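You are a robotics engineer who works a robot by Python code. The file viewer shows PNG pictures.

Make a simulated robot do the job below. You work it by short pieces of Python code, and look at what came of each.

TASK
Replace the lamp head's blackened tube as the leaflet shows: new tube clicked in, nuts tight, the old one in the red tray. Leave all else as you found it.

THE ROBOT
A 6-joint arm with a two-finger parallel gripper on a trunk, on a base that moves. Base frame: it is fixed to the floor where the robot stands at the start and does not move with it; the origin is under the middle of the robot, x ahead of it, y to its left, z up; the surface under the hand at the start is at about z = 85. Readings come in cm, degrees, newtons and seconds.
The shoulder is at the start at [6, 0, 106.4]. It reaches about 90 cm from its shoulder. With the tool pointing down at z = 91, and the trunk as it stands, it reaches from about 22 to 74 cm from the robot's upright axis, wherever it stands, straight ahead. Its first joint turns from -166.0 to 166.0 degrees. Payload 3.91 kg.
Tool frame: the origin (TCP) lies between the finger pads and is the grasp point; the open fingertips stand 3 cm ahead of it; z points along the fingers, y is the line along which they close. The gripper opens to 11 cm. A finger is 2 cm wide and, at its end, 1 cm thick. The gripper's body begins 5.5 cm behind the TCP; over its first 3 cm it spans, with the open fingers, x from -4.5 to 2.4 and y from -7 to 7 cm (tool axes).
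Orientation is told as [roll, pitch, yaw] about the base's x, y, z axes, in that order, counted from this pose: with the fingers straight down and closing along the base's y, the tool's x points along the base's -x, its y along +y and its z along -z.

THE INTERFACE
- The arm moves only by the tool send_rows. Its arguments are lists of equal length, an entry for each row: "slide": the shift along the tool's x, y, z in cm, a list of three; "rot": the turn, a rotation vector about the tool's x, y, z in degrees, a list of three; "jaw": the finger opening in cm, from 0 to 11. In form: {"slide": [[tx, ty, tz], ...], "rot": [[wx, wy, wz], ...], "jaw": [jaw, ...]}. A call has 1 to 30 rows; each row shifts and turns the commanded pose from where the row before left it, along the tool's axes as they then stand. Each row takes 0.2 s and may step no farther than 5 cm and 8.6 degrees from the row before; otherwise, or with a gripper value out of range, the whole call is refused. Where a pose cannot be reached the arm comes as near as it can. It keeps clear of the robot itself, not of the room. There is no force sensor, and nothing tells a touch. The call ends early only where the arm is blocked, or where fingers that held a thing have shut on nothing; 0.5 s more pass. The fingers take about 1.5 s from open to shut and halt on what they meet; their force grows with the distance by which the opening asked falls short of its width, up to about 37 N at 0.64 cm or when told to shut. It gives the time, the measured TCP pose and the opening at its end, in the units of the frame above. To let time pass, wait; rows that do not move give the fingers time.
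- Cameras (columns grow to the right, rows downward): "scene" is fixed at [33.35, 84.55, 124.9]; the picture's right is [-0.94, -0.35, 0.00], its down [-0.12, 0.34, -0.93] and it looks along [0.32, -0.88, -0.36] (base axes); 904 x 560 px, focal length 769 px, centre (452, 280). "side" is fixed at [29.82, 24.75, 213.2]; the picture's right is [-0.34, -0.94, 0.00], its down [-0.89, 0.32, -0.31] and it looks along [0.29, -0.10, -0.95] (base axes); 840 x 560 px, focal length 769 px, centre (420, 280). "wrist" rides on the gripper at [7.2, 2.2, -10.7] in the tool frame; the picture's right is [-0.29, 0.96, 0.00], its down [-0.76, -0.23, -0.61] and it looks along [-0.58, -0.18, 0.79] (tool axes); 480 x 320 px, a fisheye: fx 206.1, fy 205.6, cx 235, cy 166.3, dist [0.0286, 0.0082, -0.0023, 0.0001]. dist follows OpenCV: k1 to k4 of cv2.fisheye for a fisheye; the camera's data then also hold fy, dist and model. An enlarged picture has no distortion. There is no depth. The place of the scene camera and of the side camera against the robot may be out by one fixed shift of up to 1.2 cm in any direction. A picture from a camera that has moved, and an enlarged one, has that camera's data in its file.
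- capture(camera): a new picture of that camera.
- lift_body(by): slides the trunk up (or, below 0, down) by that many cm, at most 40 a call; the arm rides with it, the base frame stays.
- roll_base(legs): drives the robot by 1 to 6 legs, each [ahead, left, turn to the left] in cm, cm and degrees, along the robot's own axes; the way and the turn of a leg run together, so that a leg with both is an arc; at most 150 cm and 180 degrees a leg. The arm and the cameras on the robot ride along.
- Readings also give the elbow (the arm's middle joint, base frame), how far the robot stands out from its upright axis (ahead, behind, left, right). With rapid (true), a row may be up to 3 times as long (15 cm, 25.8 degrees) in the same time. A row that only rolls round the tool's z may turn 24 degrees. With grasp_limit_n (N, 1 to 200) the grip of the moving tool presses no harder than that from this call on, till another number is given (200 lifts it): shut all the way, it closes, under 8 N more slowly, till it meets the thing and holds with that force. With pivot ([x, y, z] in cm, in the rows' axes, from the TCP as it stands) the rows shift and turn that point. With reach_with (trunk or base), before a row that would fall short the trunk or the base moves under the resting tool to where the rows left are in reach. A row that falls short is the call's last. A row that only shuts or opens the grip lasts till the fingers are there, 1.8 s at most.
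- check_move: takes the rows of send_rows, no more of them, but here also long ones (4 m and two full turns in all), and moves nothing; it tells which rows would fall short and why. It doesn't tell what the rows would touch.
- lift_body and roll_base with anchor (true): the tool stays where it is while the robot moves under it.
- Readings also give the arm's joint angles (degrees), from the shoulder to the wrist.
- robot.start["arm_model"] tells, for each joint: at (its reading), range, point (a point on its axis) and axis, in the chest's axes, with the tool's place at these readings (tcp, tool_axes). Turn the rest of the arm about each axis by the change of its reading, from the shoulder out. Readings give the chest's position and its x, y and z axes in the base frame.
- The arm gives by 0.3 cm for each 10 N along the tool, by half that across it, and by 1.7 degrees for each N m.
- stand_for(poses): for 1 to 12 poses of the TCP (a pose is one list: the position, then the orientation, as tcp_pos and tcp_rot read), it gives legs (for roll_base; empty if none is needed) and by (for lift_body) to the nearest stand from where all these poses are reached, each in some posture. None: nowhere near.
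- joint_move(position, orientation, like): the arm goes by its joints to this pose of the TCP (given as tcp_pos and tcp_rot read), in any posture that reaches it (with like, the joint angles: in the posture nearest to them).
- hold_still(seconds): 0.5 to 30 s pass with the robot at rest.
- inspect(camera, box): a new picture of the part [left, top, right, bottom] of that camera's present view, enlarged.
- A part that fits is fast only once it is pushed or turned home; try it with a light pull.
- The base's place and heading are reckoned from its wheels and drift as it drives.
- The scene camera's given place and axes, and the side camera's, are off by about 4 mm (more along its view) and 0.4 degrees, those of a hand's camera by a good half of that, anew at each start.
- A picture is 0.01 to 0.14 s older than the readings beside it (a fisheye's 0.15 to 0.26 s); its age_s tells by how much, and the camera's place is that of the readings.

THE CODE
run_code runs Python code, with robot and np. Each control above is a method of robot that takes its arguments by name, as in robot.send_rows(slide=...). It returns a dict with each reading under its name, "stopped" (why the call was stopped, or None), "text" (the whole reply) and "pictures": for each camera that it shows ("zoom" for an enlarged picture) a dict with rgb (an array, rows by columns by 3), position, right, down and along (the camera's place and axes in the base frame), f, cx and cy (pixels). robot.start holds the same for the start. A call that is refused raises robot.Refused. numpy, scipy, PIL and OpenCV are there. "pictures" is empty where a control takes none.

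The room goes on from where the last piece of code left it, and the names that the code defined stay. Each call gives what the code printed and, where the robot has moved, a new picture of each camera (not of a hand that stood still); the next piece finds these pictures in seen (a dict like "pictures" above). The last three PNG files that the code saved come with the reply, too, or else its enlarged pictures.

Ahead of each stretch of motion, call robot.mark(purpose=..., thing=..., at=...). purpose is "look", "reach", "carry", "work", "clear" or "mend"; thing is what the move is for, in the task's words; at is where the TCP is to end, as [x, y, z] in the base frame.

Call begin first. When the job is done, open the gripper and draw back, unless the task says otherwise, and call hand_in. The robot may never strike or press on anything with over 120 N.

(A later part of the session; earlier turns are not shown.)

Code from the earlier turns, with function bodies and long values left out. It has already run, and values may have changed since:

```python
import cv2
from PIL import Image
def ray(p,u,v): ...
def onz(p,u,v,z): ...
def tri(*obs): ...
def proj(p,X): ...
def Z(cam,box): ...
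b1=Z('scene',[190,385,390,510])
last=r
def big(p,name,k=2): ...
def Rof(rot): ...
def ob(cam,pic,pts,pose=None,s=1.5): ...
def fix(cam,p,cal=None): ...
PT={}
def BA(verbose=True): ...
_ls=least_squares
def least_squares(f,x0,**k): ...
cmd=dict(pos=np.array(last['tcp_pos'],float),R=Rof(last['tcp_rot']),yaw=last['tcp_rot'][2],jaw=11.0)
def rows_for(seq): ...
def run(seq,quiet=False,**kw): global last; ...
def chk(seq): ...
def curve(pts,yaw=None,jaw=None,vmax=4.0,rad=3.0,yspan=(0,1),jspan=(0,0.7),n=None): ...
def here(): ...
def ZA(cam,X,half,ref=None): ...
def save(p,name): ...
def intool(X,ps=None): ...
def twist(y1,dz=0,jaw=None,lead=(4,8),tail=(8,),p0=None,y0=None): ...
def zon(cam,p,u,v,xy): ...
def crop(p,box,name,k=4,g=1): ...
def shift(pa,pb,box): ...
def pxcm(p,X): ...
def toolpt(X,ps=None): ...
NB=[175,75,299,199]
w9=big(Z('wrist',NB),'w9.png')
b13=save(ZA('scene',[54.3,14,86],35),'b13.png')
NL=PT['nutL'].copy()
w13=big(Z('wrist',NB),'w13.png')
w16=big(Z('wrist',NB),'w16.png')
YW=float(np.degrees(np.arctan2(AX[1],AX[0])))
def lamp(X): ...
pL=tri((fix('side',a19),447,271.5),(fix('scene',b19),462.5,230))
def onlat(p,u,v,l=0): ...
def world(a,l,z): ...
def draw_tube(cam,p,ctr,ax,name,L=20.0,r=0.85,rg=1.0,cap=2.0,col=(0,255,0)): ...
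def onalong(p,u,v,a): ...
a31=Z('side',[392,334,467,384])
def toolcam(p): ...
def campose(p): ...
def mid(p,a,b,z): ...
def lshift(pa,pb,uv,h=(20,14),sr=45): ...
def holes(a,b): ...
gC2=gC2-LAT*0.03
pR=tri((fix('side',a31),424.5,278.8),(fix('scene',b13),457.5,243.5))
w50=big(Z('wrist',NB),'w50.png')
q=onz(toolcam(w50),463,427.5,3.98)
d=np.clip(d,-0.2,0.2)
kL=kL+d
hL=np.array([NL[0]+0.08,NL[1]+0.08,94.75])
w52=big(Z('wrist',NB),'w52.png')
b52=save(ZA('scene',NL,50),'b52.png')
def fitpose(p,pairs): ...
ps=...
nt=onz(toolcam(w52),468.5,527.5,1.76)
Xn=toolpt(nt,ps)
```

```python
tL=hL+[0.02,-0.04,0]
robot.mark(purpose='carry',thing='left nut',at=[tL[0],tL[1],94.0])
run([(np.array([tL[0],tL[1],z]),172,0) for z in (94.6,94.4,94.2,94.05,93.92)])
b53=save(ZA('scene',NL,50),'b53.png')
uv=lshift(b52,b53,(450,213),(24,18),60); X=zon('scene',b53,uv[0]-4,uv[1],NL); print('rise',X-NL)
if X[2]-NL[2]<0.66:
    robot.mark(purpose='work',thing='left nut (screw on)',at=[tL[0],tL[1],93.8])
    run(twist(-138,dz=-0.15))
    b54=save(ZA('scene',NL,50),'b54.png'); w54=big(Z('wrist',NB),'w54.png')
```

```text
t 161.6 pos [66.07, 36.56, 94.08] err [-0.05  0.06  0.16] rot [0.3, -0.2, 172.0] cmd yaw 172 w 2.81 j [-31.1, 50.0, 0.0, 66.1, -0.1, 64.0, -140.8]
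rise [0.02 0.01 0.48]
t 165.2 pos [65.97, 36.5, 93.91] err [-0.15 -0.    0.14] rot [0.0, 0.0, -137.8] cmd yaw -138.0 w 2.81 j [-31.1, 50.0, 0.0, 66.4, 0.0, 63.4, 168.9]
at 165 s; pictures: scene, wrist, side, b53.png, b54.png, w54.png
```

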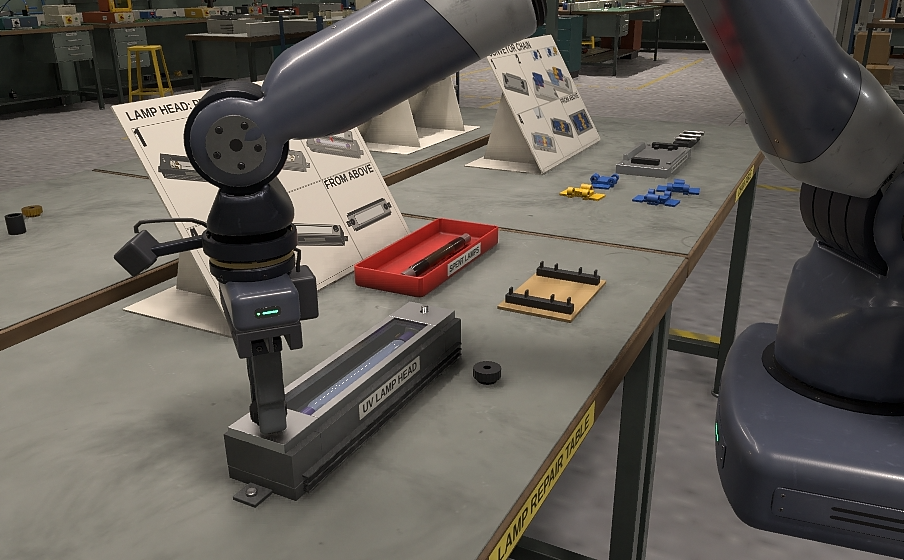

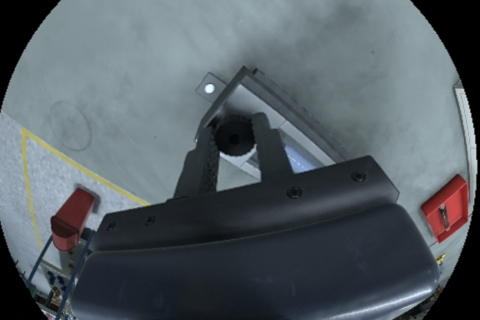

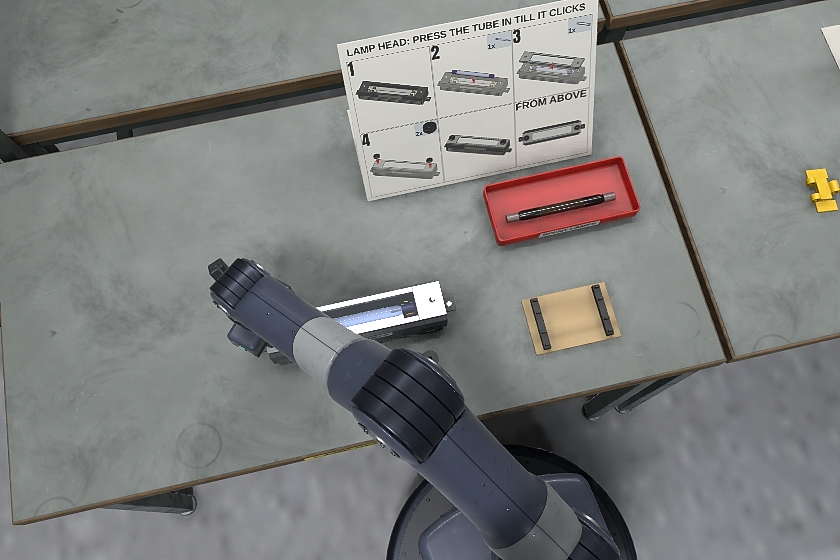

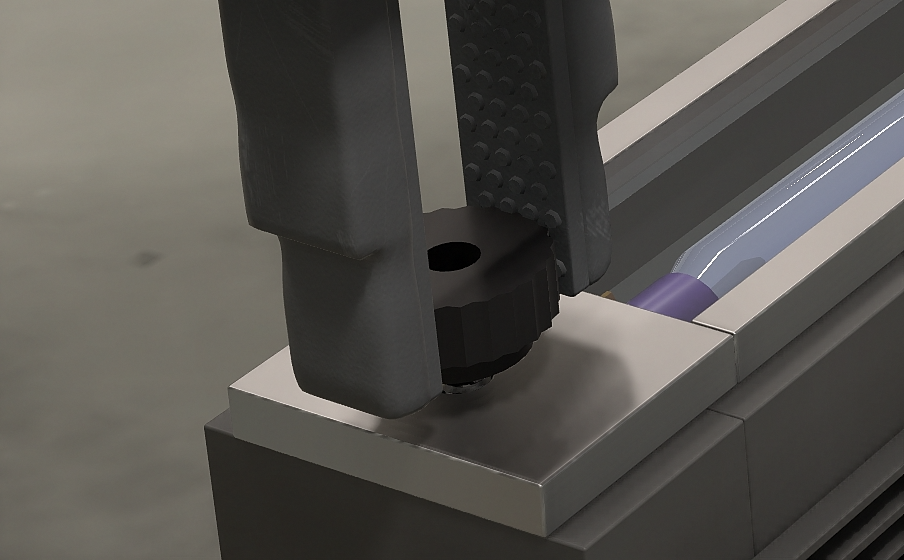

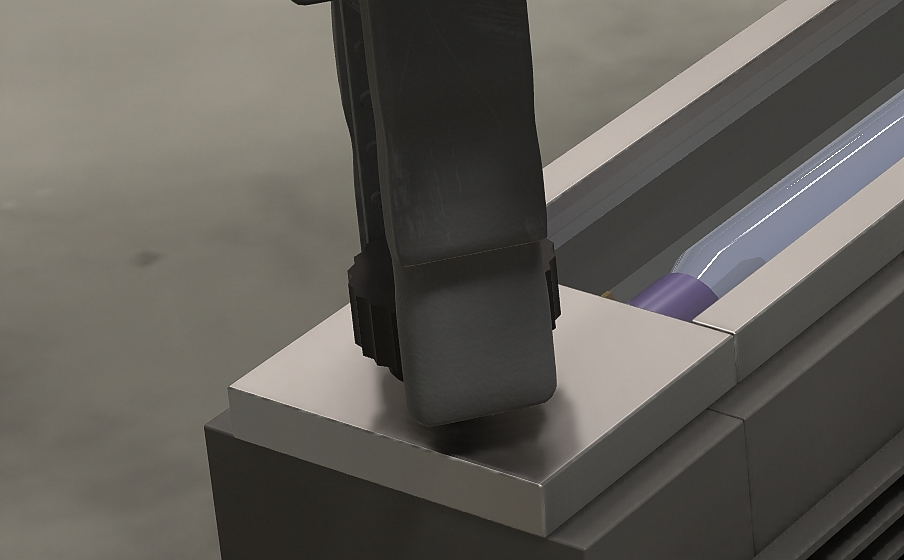

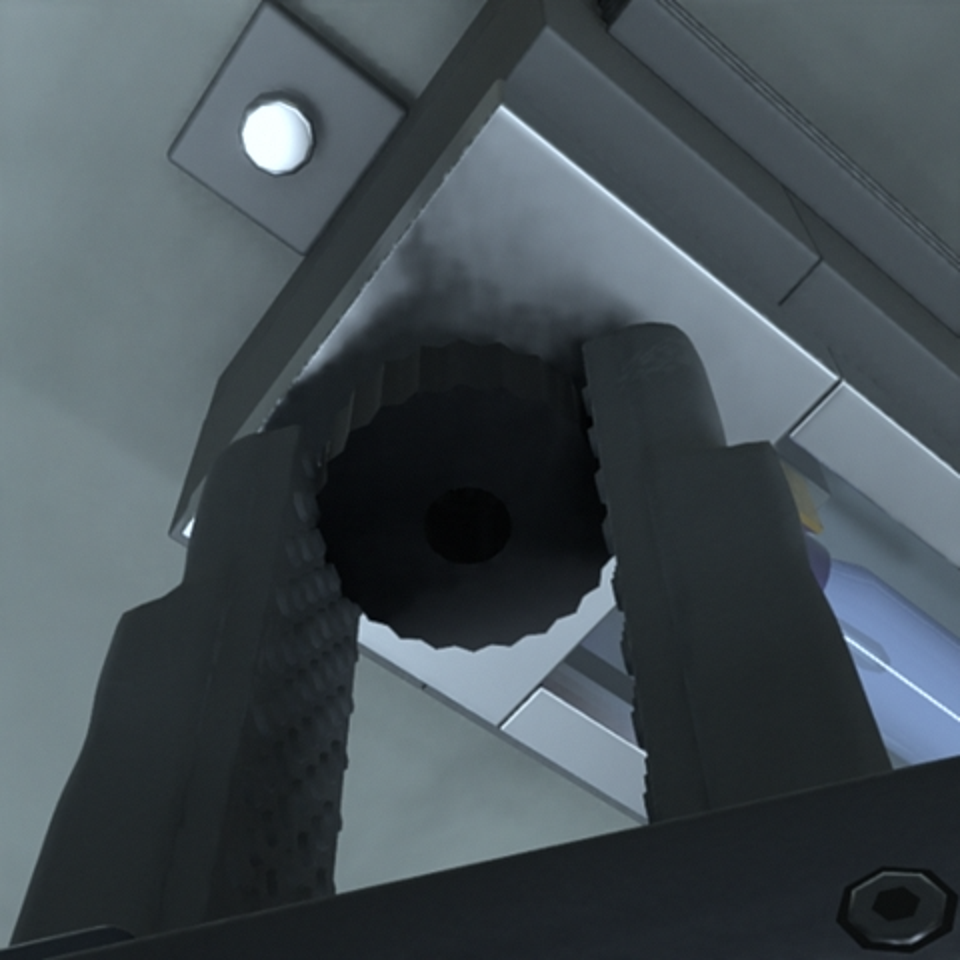

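```python
riseL=0.375; tL=np.array([NL[0]+0.1,NL[1]+0.05,0])
for k in range(3):
    zg=93.66+riseL
    robot.mark(purpose='work',thing='left nut (screw on)',at=[tL[0],tL[1],zg-0.13])
    run([(cmd['pos'],cmd['yaw'],4.0)]+twist(200,dz=zg-cmd['pos'][2],jaw=4.0)+[(np.array([cmd['pos'][0],cmd['pos'][1],zg]),200,0)])
    wa=big(Z('wrist',NB),'wa.png')
    run(twist(-138,dz=-0.13))
    b55=ZA('scene',NL,50); uv=lshift(b54,b55,(368,310),(26,72),40); new=0.375-(uv[1]-310)/pxcm(b54,NL); print('rise',new,uv)
    ok=0.07<riseL-new<0.17; riseL=new
    if not ok: break
save(b55,'b55.png'); wb=big(Z('wrist',NB),'wb.png')
```

```text
t 169.9 pos [65.86, 36.35, 93.99] err [-0.26 -0.15 -0.05] rot [-0.2, -0.3, -159.9] cmd yaw 200 w 2.83 j [-31.0, 49.9, 0.0, 66.4, 0.2, 63.9, -169.1]
t 173.7 pos [65.94, 36.43, 93.89] err [-0.18 -0.07 -0.01] rot [-0.1, -0.3, -137.9] cmd yaw -138.0 w 2.83 j [-31.0, 50.1, 0.0, 66.3, 0.1, 63.8, 169.0]
rise 0.2865532901052473 (367.95322673022747, 315.25621178746223)
t 178.4 pos [65.96, 36.4, 93.9] err [-0.16 -0.1  -0.05] rot [0.3, -0.2, -159.9] cmd yaw 200 w 2.88 j [-31.1, 50.1, 0.0, 66.2, -0.2, 63.8, -168.8]
t 182.2 pos [65.94, 36.47, 93.74] err [-0.18 -0.03 -0.08] rot [0.0, 0.0, -137.8] cmd yaw -138.0 w 2.88 j [-31.1, 50.1, 0.0, 66.4, -0.1, 63.5, 168.9]
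rise 0.15386949983819864 (369.188652664423, 323.1413451433182)
t 186.9 pos [65.97, 36.49, 93.78] err [-0.15 -0.01 -0.03] rot [0.2, -0.1, -159.8] cmd yaw 200 w 2.86 j [-31.1, 50.1, 0.0, 66.3, -0.1, 63.6, -169.0]
t 190.7 pos [65.91, 36.42, 93.75] err [-0.21 -0.08  0.07] rot [0.0, -0.1, -138.2] cmd yaw -138.0 w 2.86 j [-31.1, 50.2, 0.0, 66.4, -0.1, 63.3, 169.5]
rise 0.035778380049186764 (370.0557307563722, 330.1592651605606)
at 191 s; pictures: scene, wrist, side, wa.png, b55.png, wb.png
```

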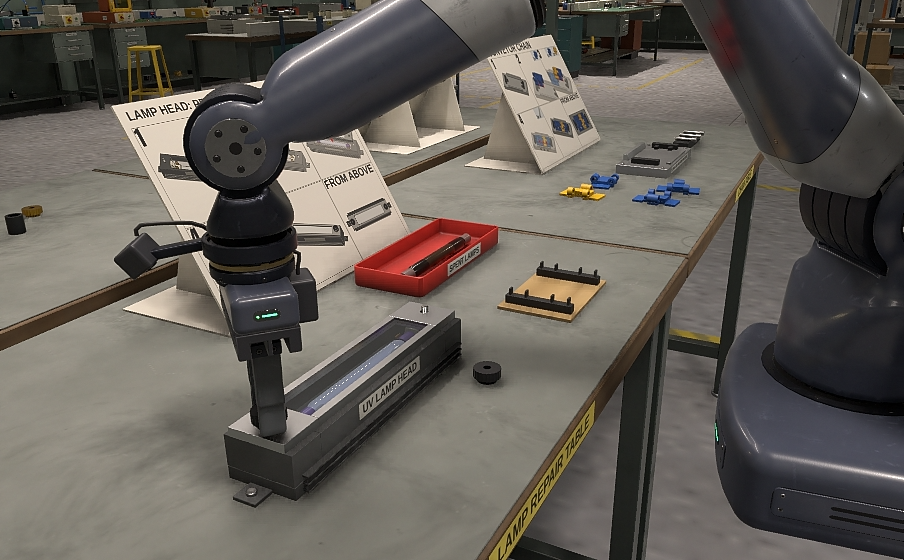

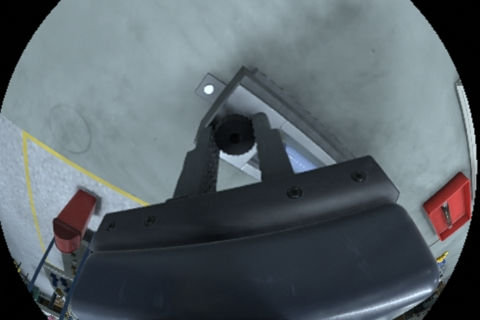

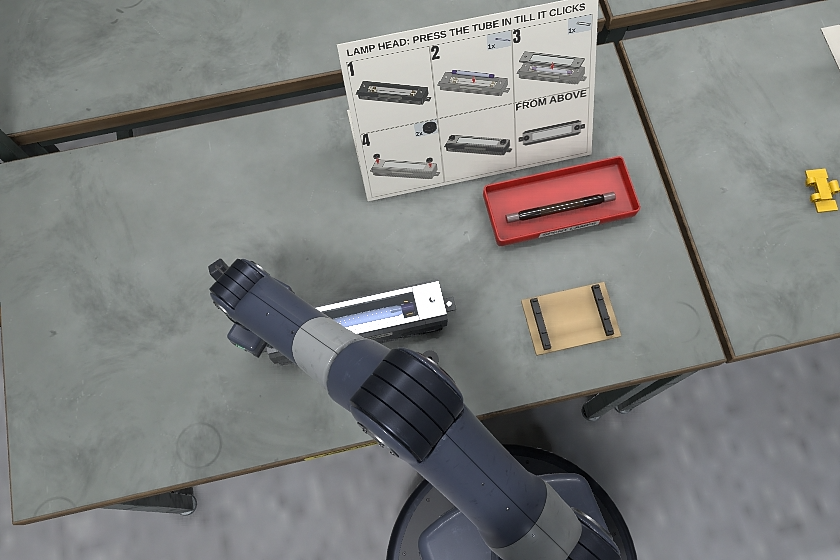

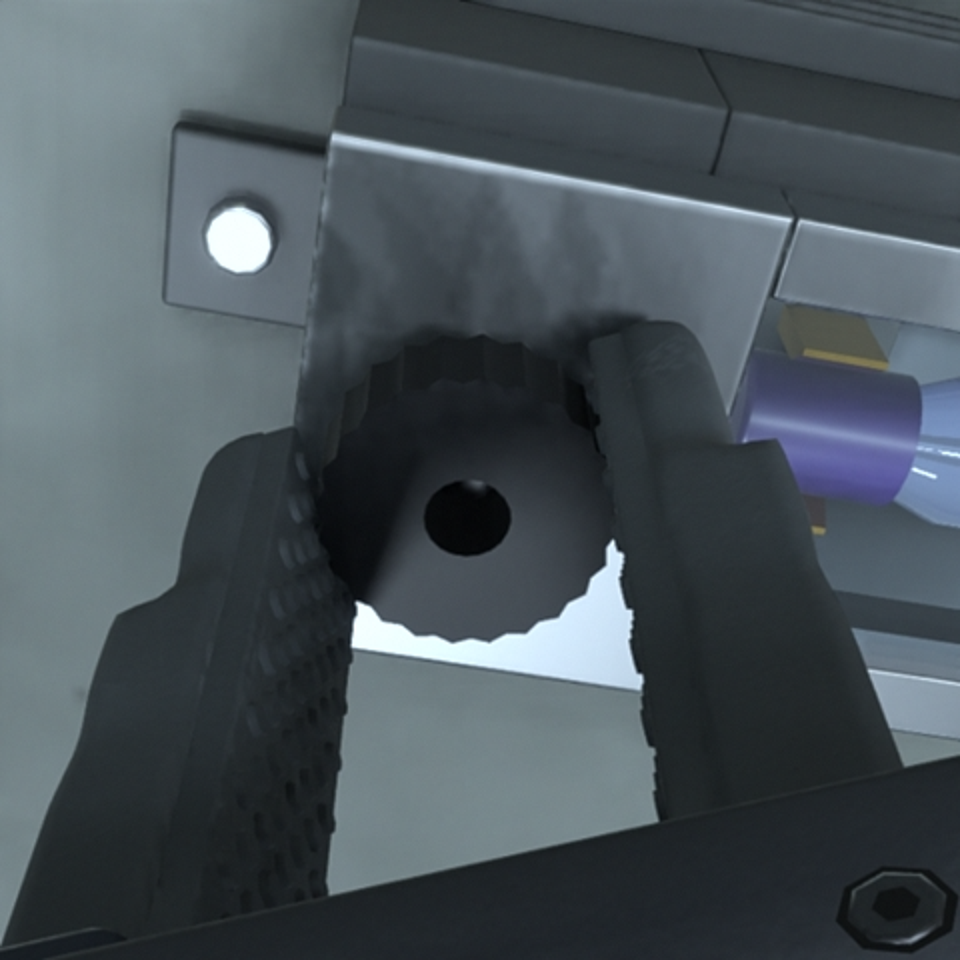

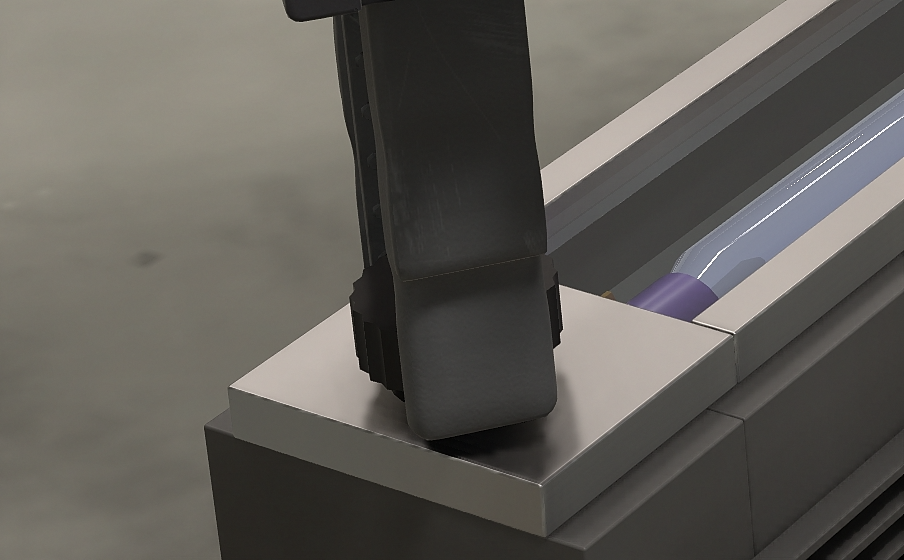

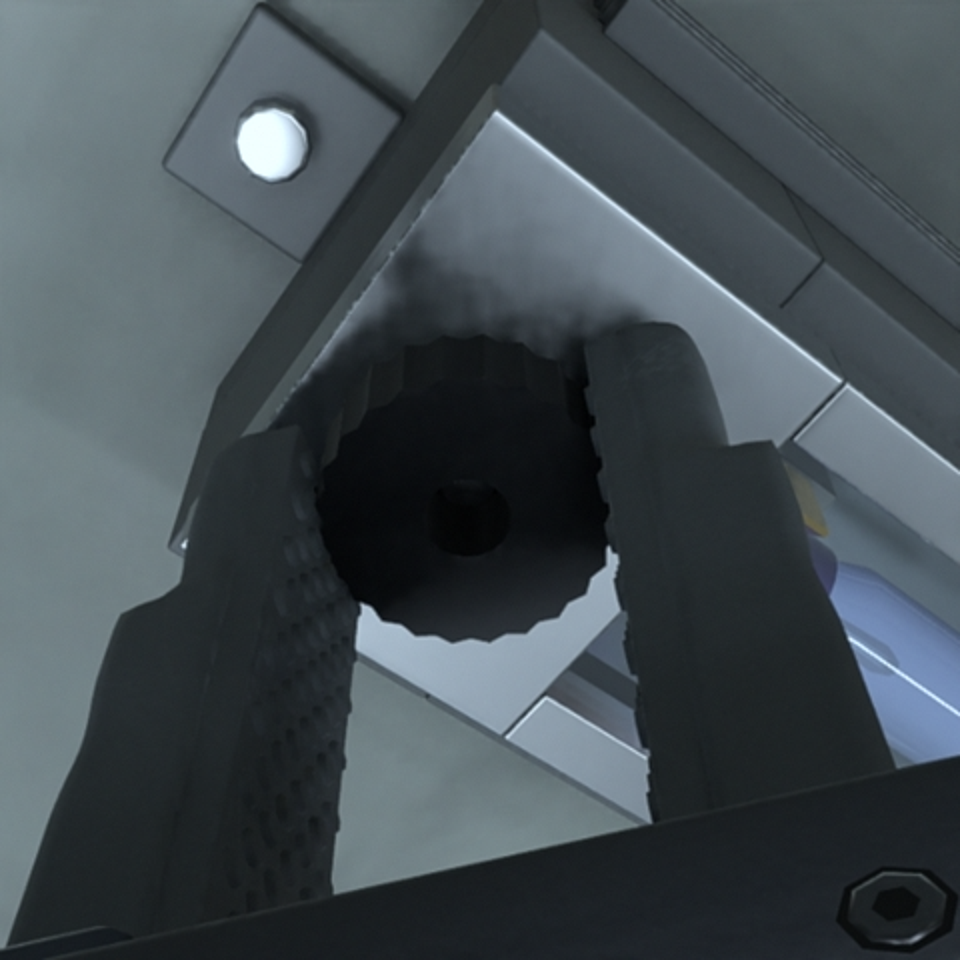

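```python
zg=93.68
robot.mark(purpose='work',thing='left nut (tighten)',at=[tL[0],tL[1],zg-0.04])
run([(cmd['pos'],cmd['yaw'],4.0)]+twist(200,dz=zg-cmd['pos'][2],jaw=4.0)+[(np.array([cmd['pos'][0],cmd['pos'][1],zg]),200,0)])
wa=big(Z('wrist',NB),'wa.png')
run(twist(78,dz=-0.04,tail=(8,8,6,5,4)))
b56=save(ZA('scene',NL,50),'b56.png'); wb=big(Z('wrist',NB),'wb.png')
```

```text
t 195.6 pos [65.83, 36.34, 93.72] err [-0.29 -0.16  0.04] rot [0.3, 0.1, -159.9] cmd yaw 200 w 2.81 j [-31.2, 50.0, 0.0, 66.8, -0.3, 63.0, -168.7]
t 198.3 pos [66.02, 36.53, 93.58] err [-0.1   0.03 -0.06] rot [0.1, -0.2, 77.8] cmd yaw 78.0 w 2.81 j [-31.0, 50.3, 0.0, 66.3, 0.3, 63.2, -46.9]
at 198 s; pictures: scene, wrist, side, wa.png, b56.png, wb.png
```

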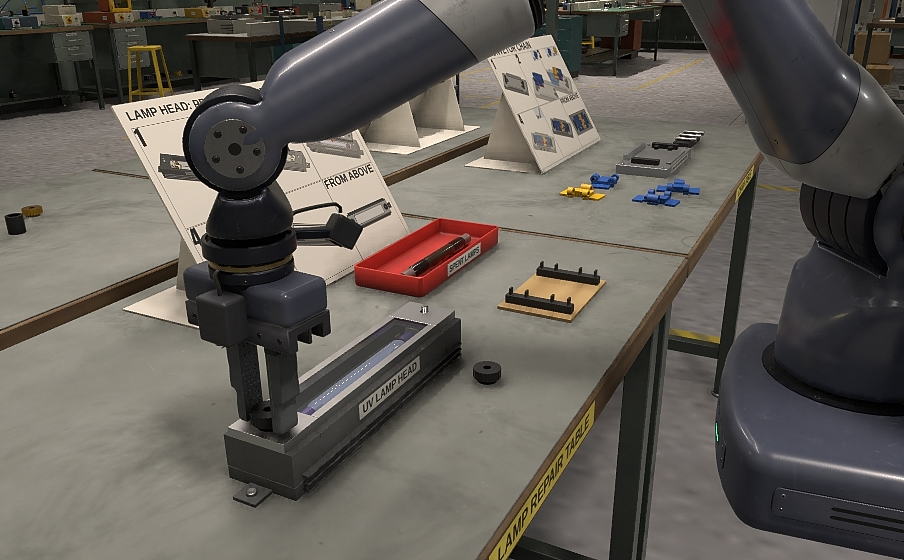

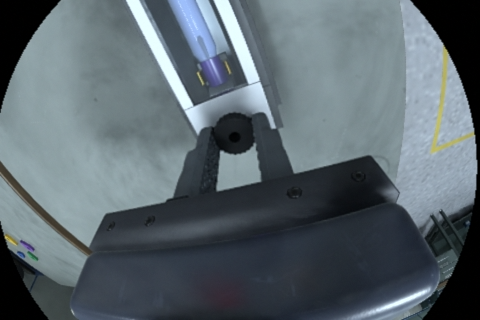

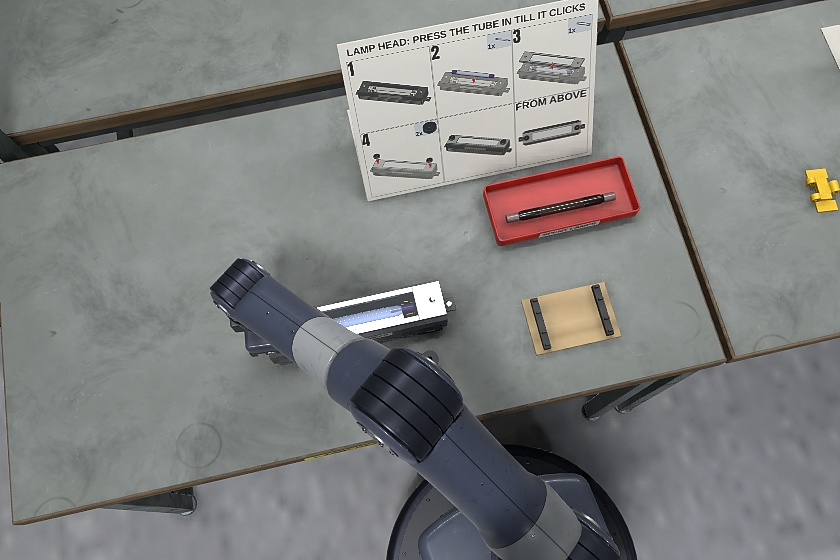

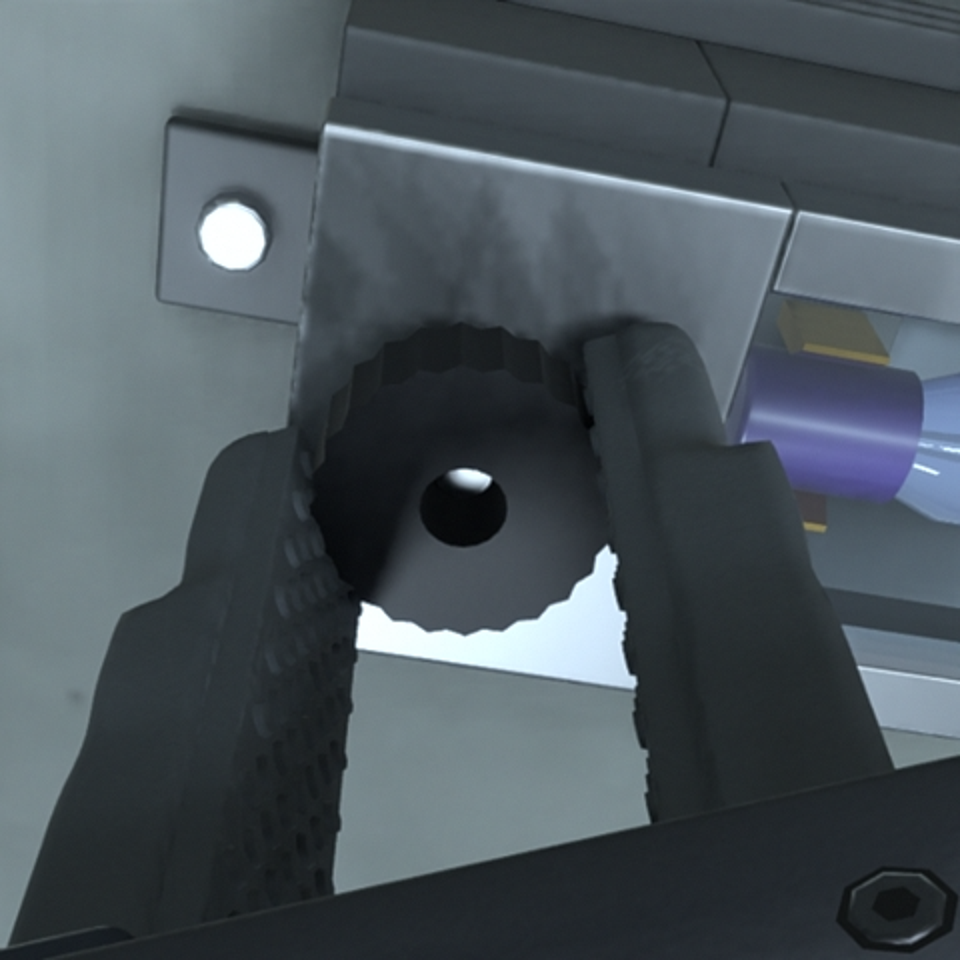

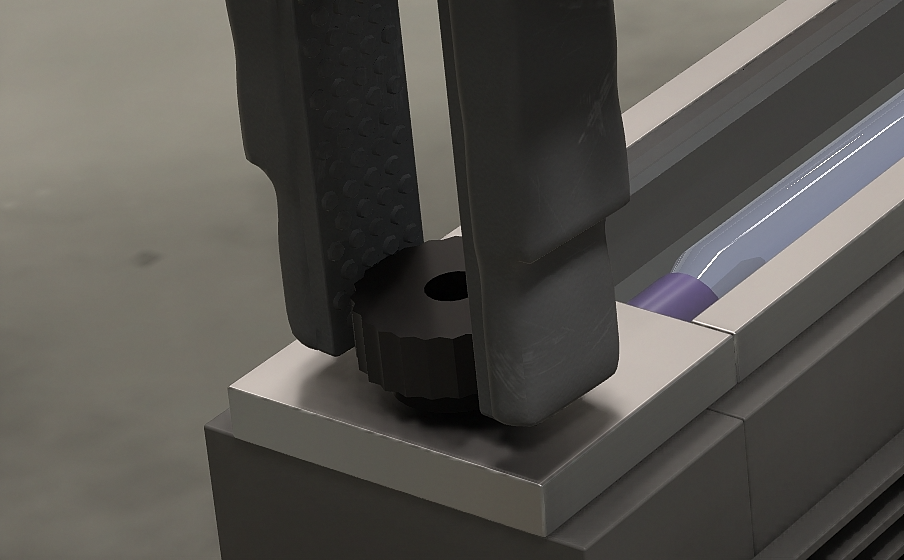

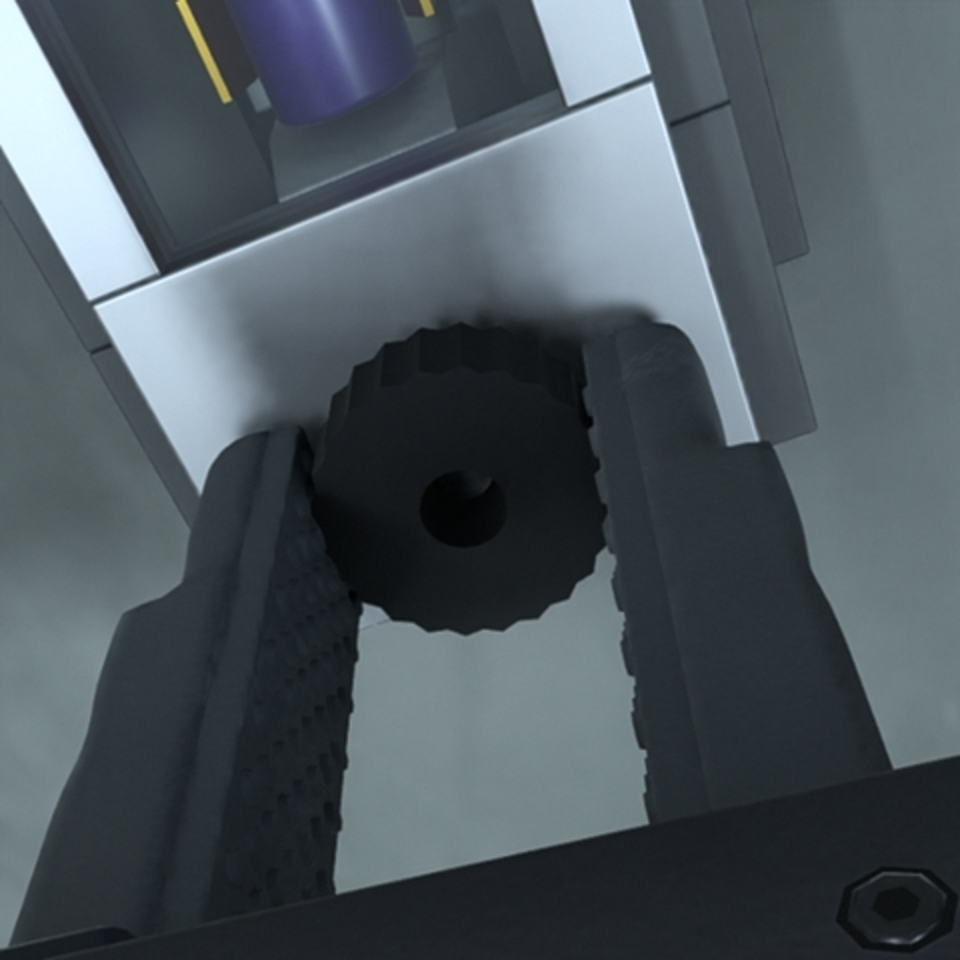

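```python
print('rise',zon('scene',b56,454,285.5,NL)-NL, 'orig',zon('scene',b1,355,107,NL)-NL)
def knurl(w,c=(463.5,508),zt=1.8):
    """phase (deg, mod 15) of the nut's teeth in the tool frame, from the far rim"""
    tc=toolcam(w); ctr=onz(tc,*c,zt); g=cv2.cvtColor(w['rgb'],cv2.COLOR_RGB2GRAY).astype(np.float32)
    an=np.arange(163,223,0.5); rr=np.arange(1.25,1.7,0.01); e=[]
    for a in np.radians(an):
        uv=np.array([proj(tc,ctr+r*np.array([np.cos(a),np.sin(a),0])) for r in rr],np.float32)-.5
        v=cv2.remap(g,uv[None,:,0].copy(),uv[None,:,1].copy(),cv2.INTER_LINEAR)[0]; d=np.abs(np.diff(v))**2; e.append((d*rr[1:]).sum()/d.sum())
    e=np.array(e); e-=np.polyval(np.polyfit(an,e,2),an); z=(e*np.exp(1j*np.radians(an)*24)).mean()
    return round(float(np.degrees(np.angle(z))/24%15),2), round(float(abs(z)),4)
k0=knurl(wb); print(knurl(wa),k0)
for i in range(3):
    y=cmd['yaw']; run([(cmd['pos'],y-d,0) for d in (3,9,15,20,22)])
    wc=big(Z('wrist',NB),'wc.png'); k1=knurl(wc); lag=(last['tcp_rot'][2]-cmd['yaw']+180)%360-180; print(k1,'lag',lag)
    if abs((k1[0]-k0[0]+7.5)%15-7.5)>1.0 or lag>0.9: break
b57=save(ZA('scene',NL,50),'b57.png')
```

```text
rise [ 0.01  0.01 -0.02] orig [ 0.01  0.01 -0.01]
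(1.24, 0.0136) (0.96, 0.0137)
t 199.5 pos [65.99, 36.7, 93.57] err [-0.13  0.2  -0.07] rot [-0.1, -0.3, 57.0] cmd yaw 56.0 w 2.81 j [-31.0, 50.1, 0.0, 66.7, 0.2, 62.8, -26.0]
(12.92, 0.0135) lag 1.0
at 199 s; pictures: scene, wrist, side, wc.png, b57.png
```

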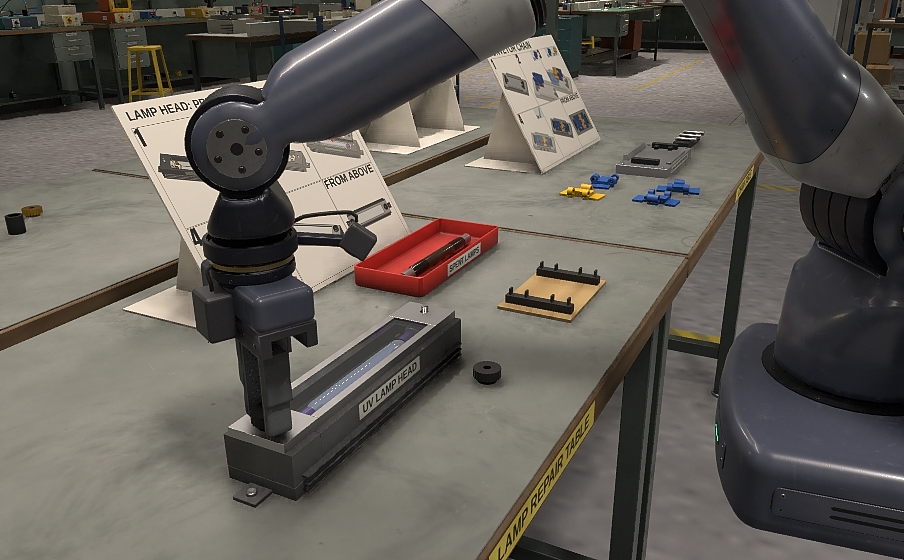

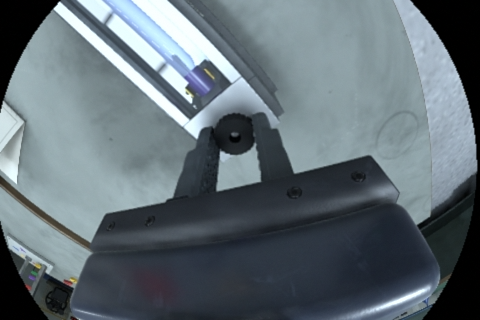

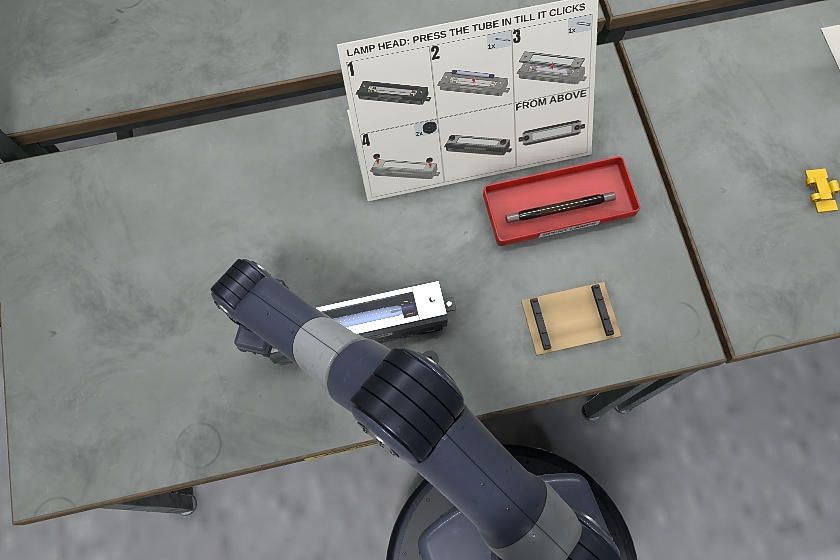

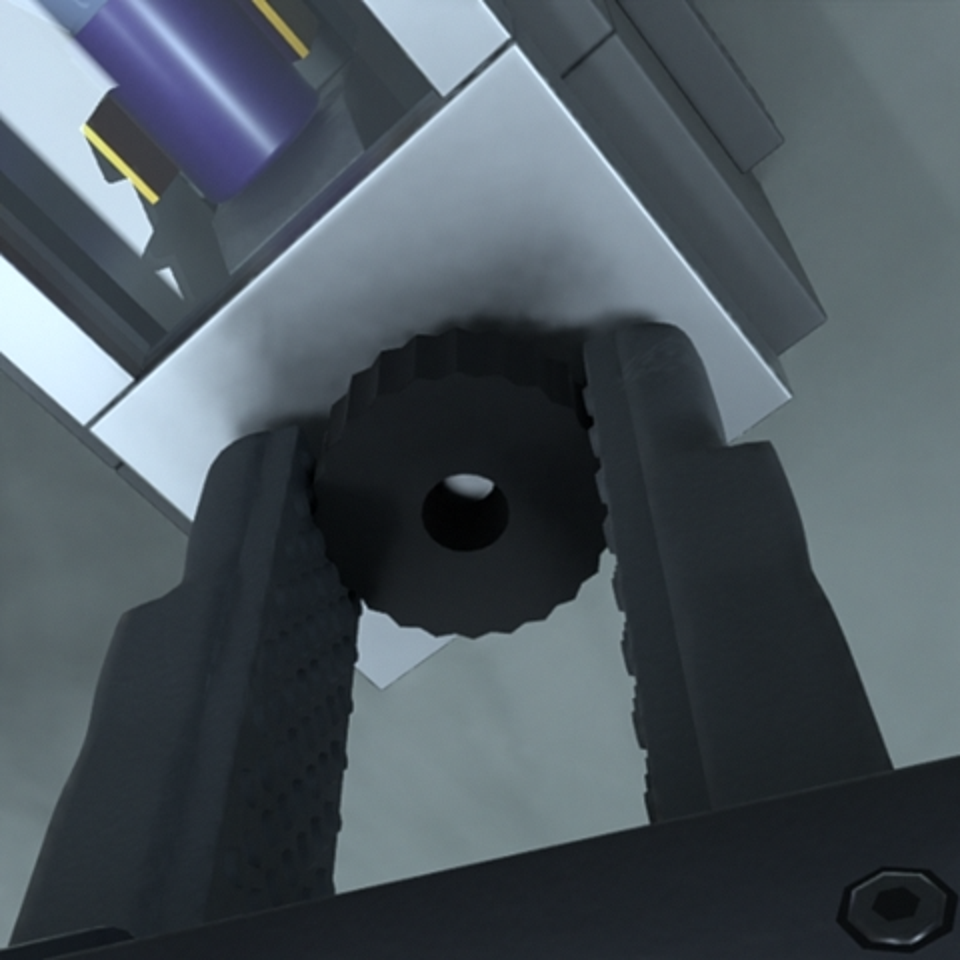

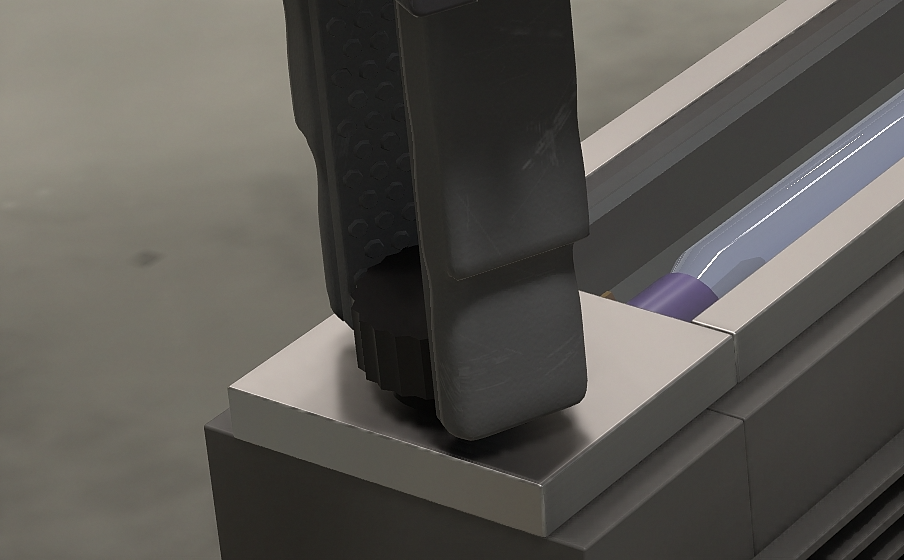

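```python
k1=knurl(wc,(465.5,512))
y=cmd['yaw']; run([(cmd['pos'],y-d,0) for d in (2.5,5.5,7)])
wd=big(Z('wrist',NB),'wd.png'); b58=save(ZA('scene',NL,50),'b58.png')
c=lshift(wc,wd,(465.5,512),(50,46),30); print(c,k1,knurl(wd,c))
both=np.hstack([b57['rgb'][240:430,340:450],b58['rgb'][240:430,340:450]]); Image.fromarray(((both/255.)**0.5*255).astype(np.uint8)).resize((880,760),Image.BICUBIC).save('o1.png')
```

```text
t 200.3 pos [65.97, 36.65, 93.57] err [-0.15  0.15 -0.07] rot [0.1, -0.1, 50.1] cmd yaw 49.0 w 2.82 j [-31.0, 50.2, 0.0, 66.6, 0.1, 63.1, -19.1]
(465.95090639591217, 516.2028357088566) (13.48, 0.0143) (11.27, 0.0137)
at 200 s; pictures: scene, wrist, side, wd.png, b58.png, o1.png
```

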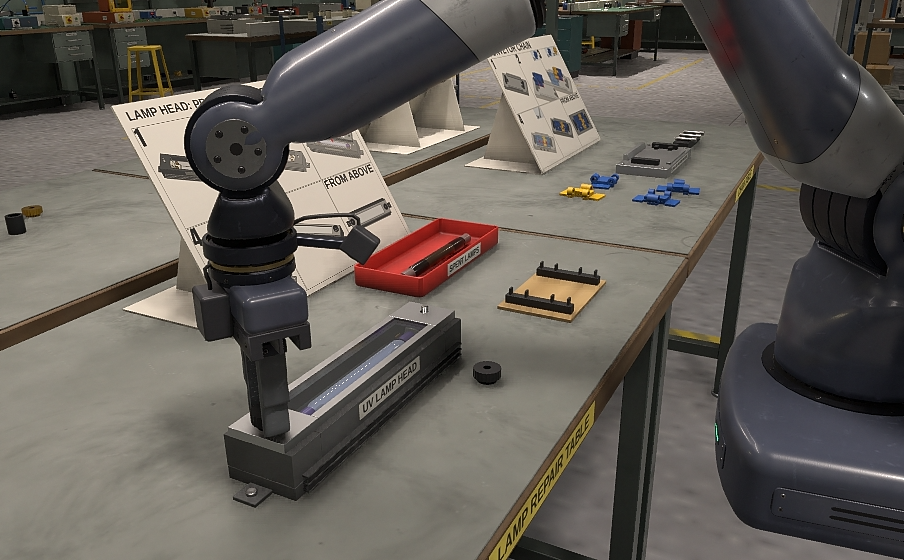

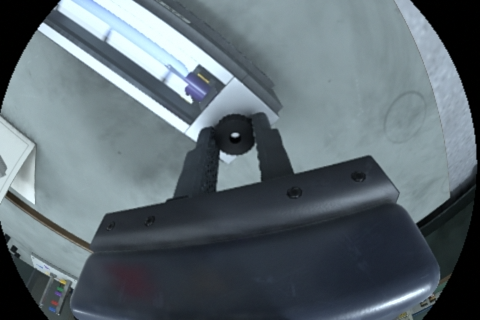

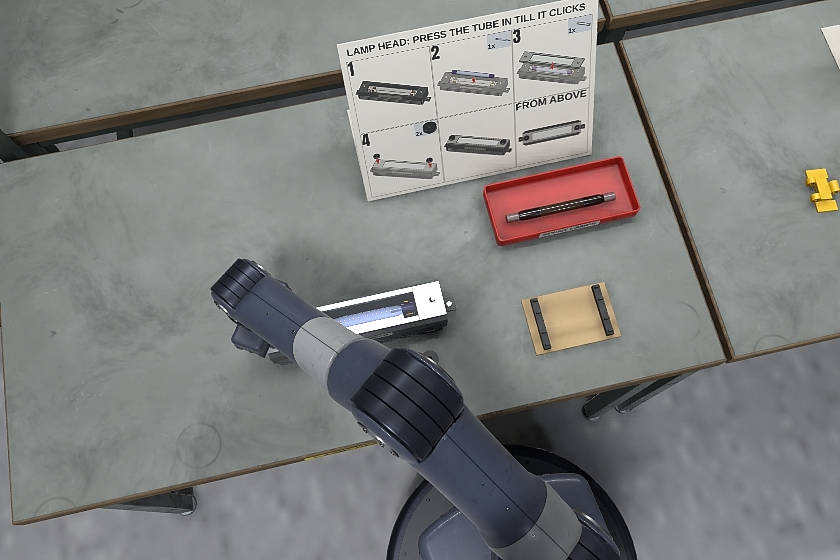

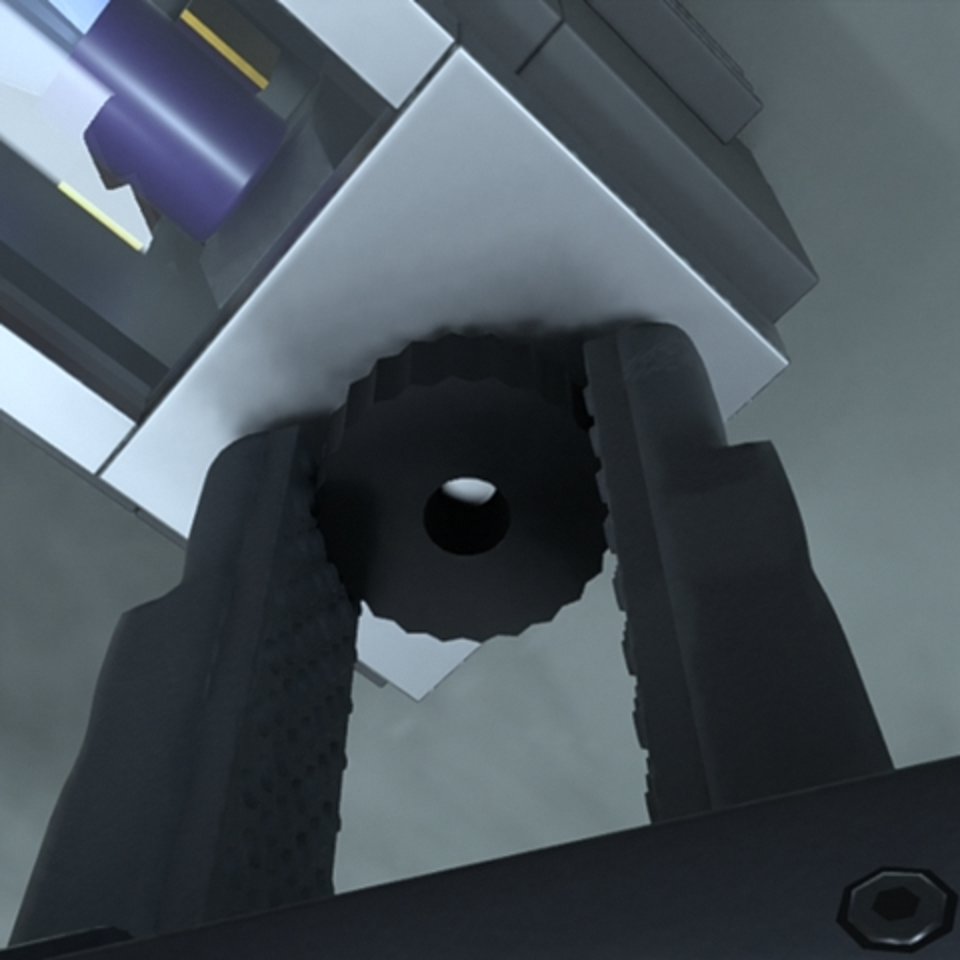

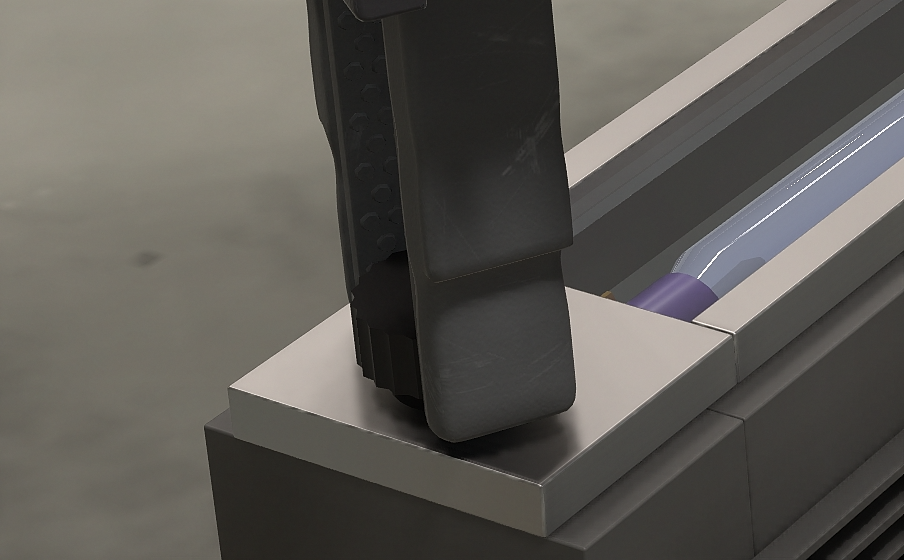

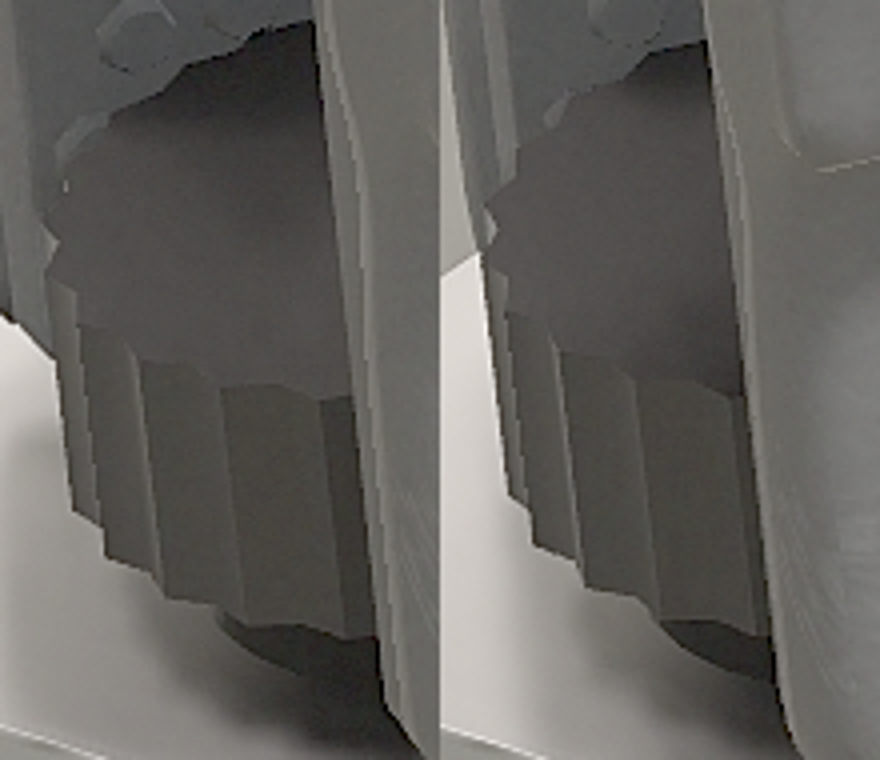

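```python
def holec(w,c0=(465,513)):
    """centre of the nut's hole: best ellipse edge"""
    g=cv2.GaussianBlur(np.log(cv2.cvtColor(w['rgb'],cv2.COLOR_RGB2GRAY).astype(np.float32)+6),(0,0),1.2); t=np.radians(np.arange(-35,216,4)); best=(-9,None)
    for dx in np.arange(-15,15.1,0.5):
        for dy in np.arange(-35,35.1,0.5):
            f=lambda s: cv2.remap(g,(c0[0]+dx+(43+s)*np.cos(t))[None].astype(np.float32),(c0[1]+dy+(38.5+s)*np.sin(t))[None].astype(np.float32),cv2.INTER_LINEAR).mean()
            sc_=f(2)-f(-2)
            if sc_>best[0]: best=(sc_,(c0[0]+dx+.5,c0[1]+dy+.5))
    return best[1]
def tighten(wprev,n=5,step=10):
    kp=knurl(wprev,holec(wprev))[0]
    for i in range(n):
        y=cmd['yaw']; run([(cmd['pos'],y-step*d,0) for d in (0.35,0.8,1)],quiet=True)
        w=big(Z('wrist',NB),'wd.png'); c=holec(w); k=knurl(w,c)[0]; slip=(kp-k+2.5)%15-2.5; kp=k
        lag=(last['tcp_rot'][2]-cmd['yaw']+180)%360-180; print('yaw',cmd['yaw'],'slip',round(slip,1),'lag',round(lag,1),c,last['width'])
        if slip>step-2: break
    return w
wd=tighten(wd,4)
b59=save(ZA('scene',NL,50),'b59.png')
```

```text
yaw 39.0 slip 9.6 lag 0.6 (np.float64(467.5), np.float64(520.0)) 2.88
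at 201 s; pictures: scene, wrist, side, wd.png, b59.png
```

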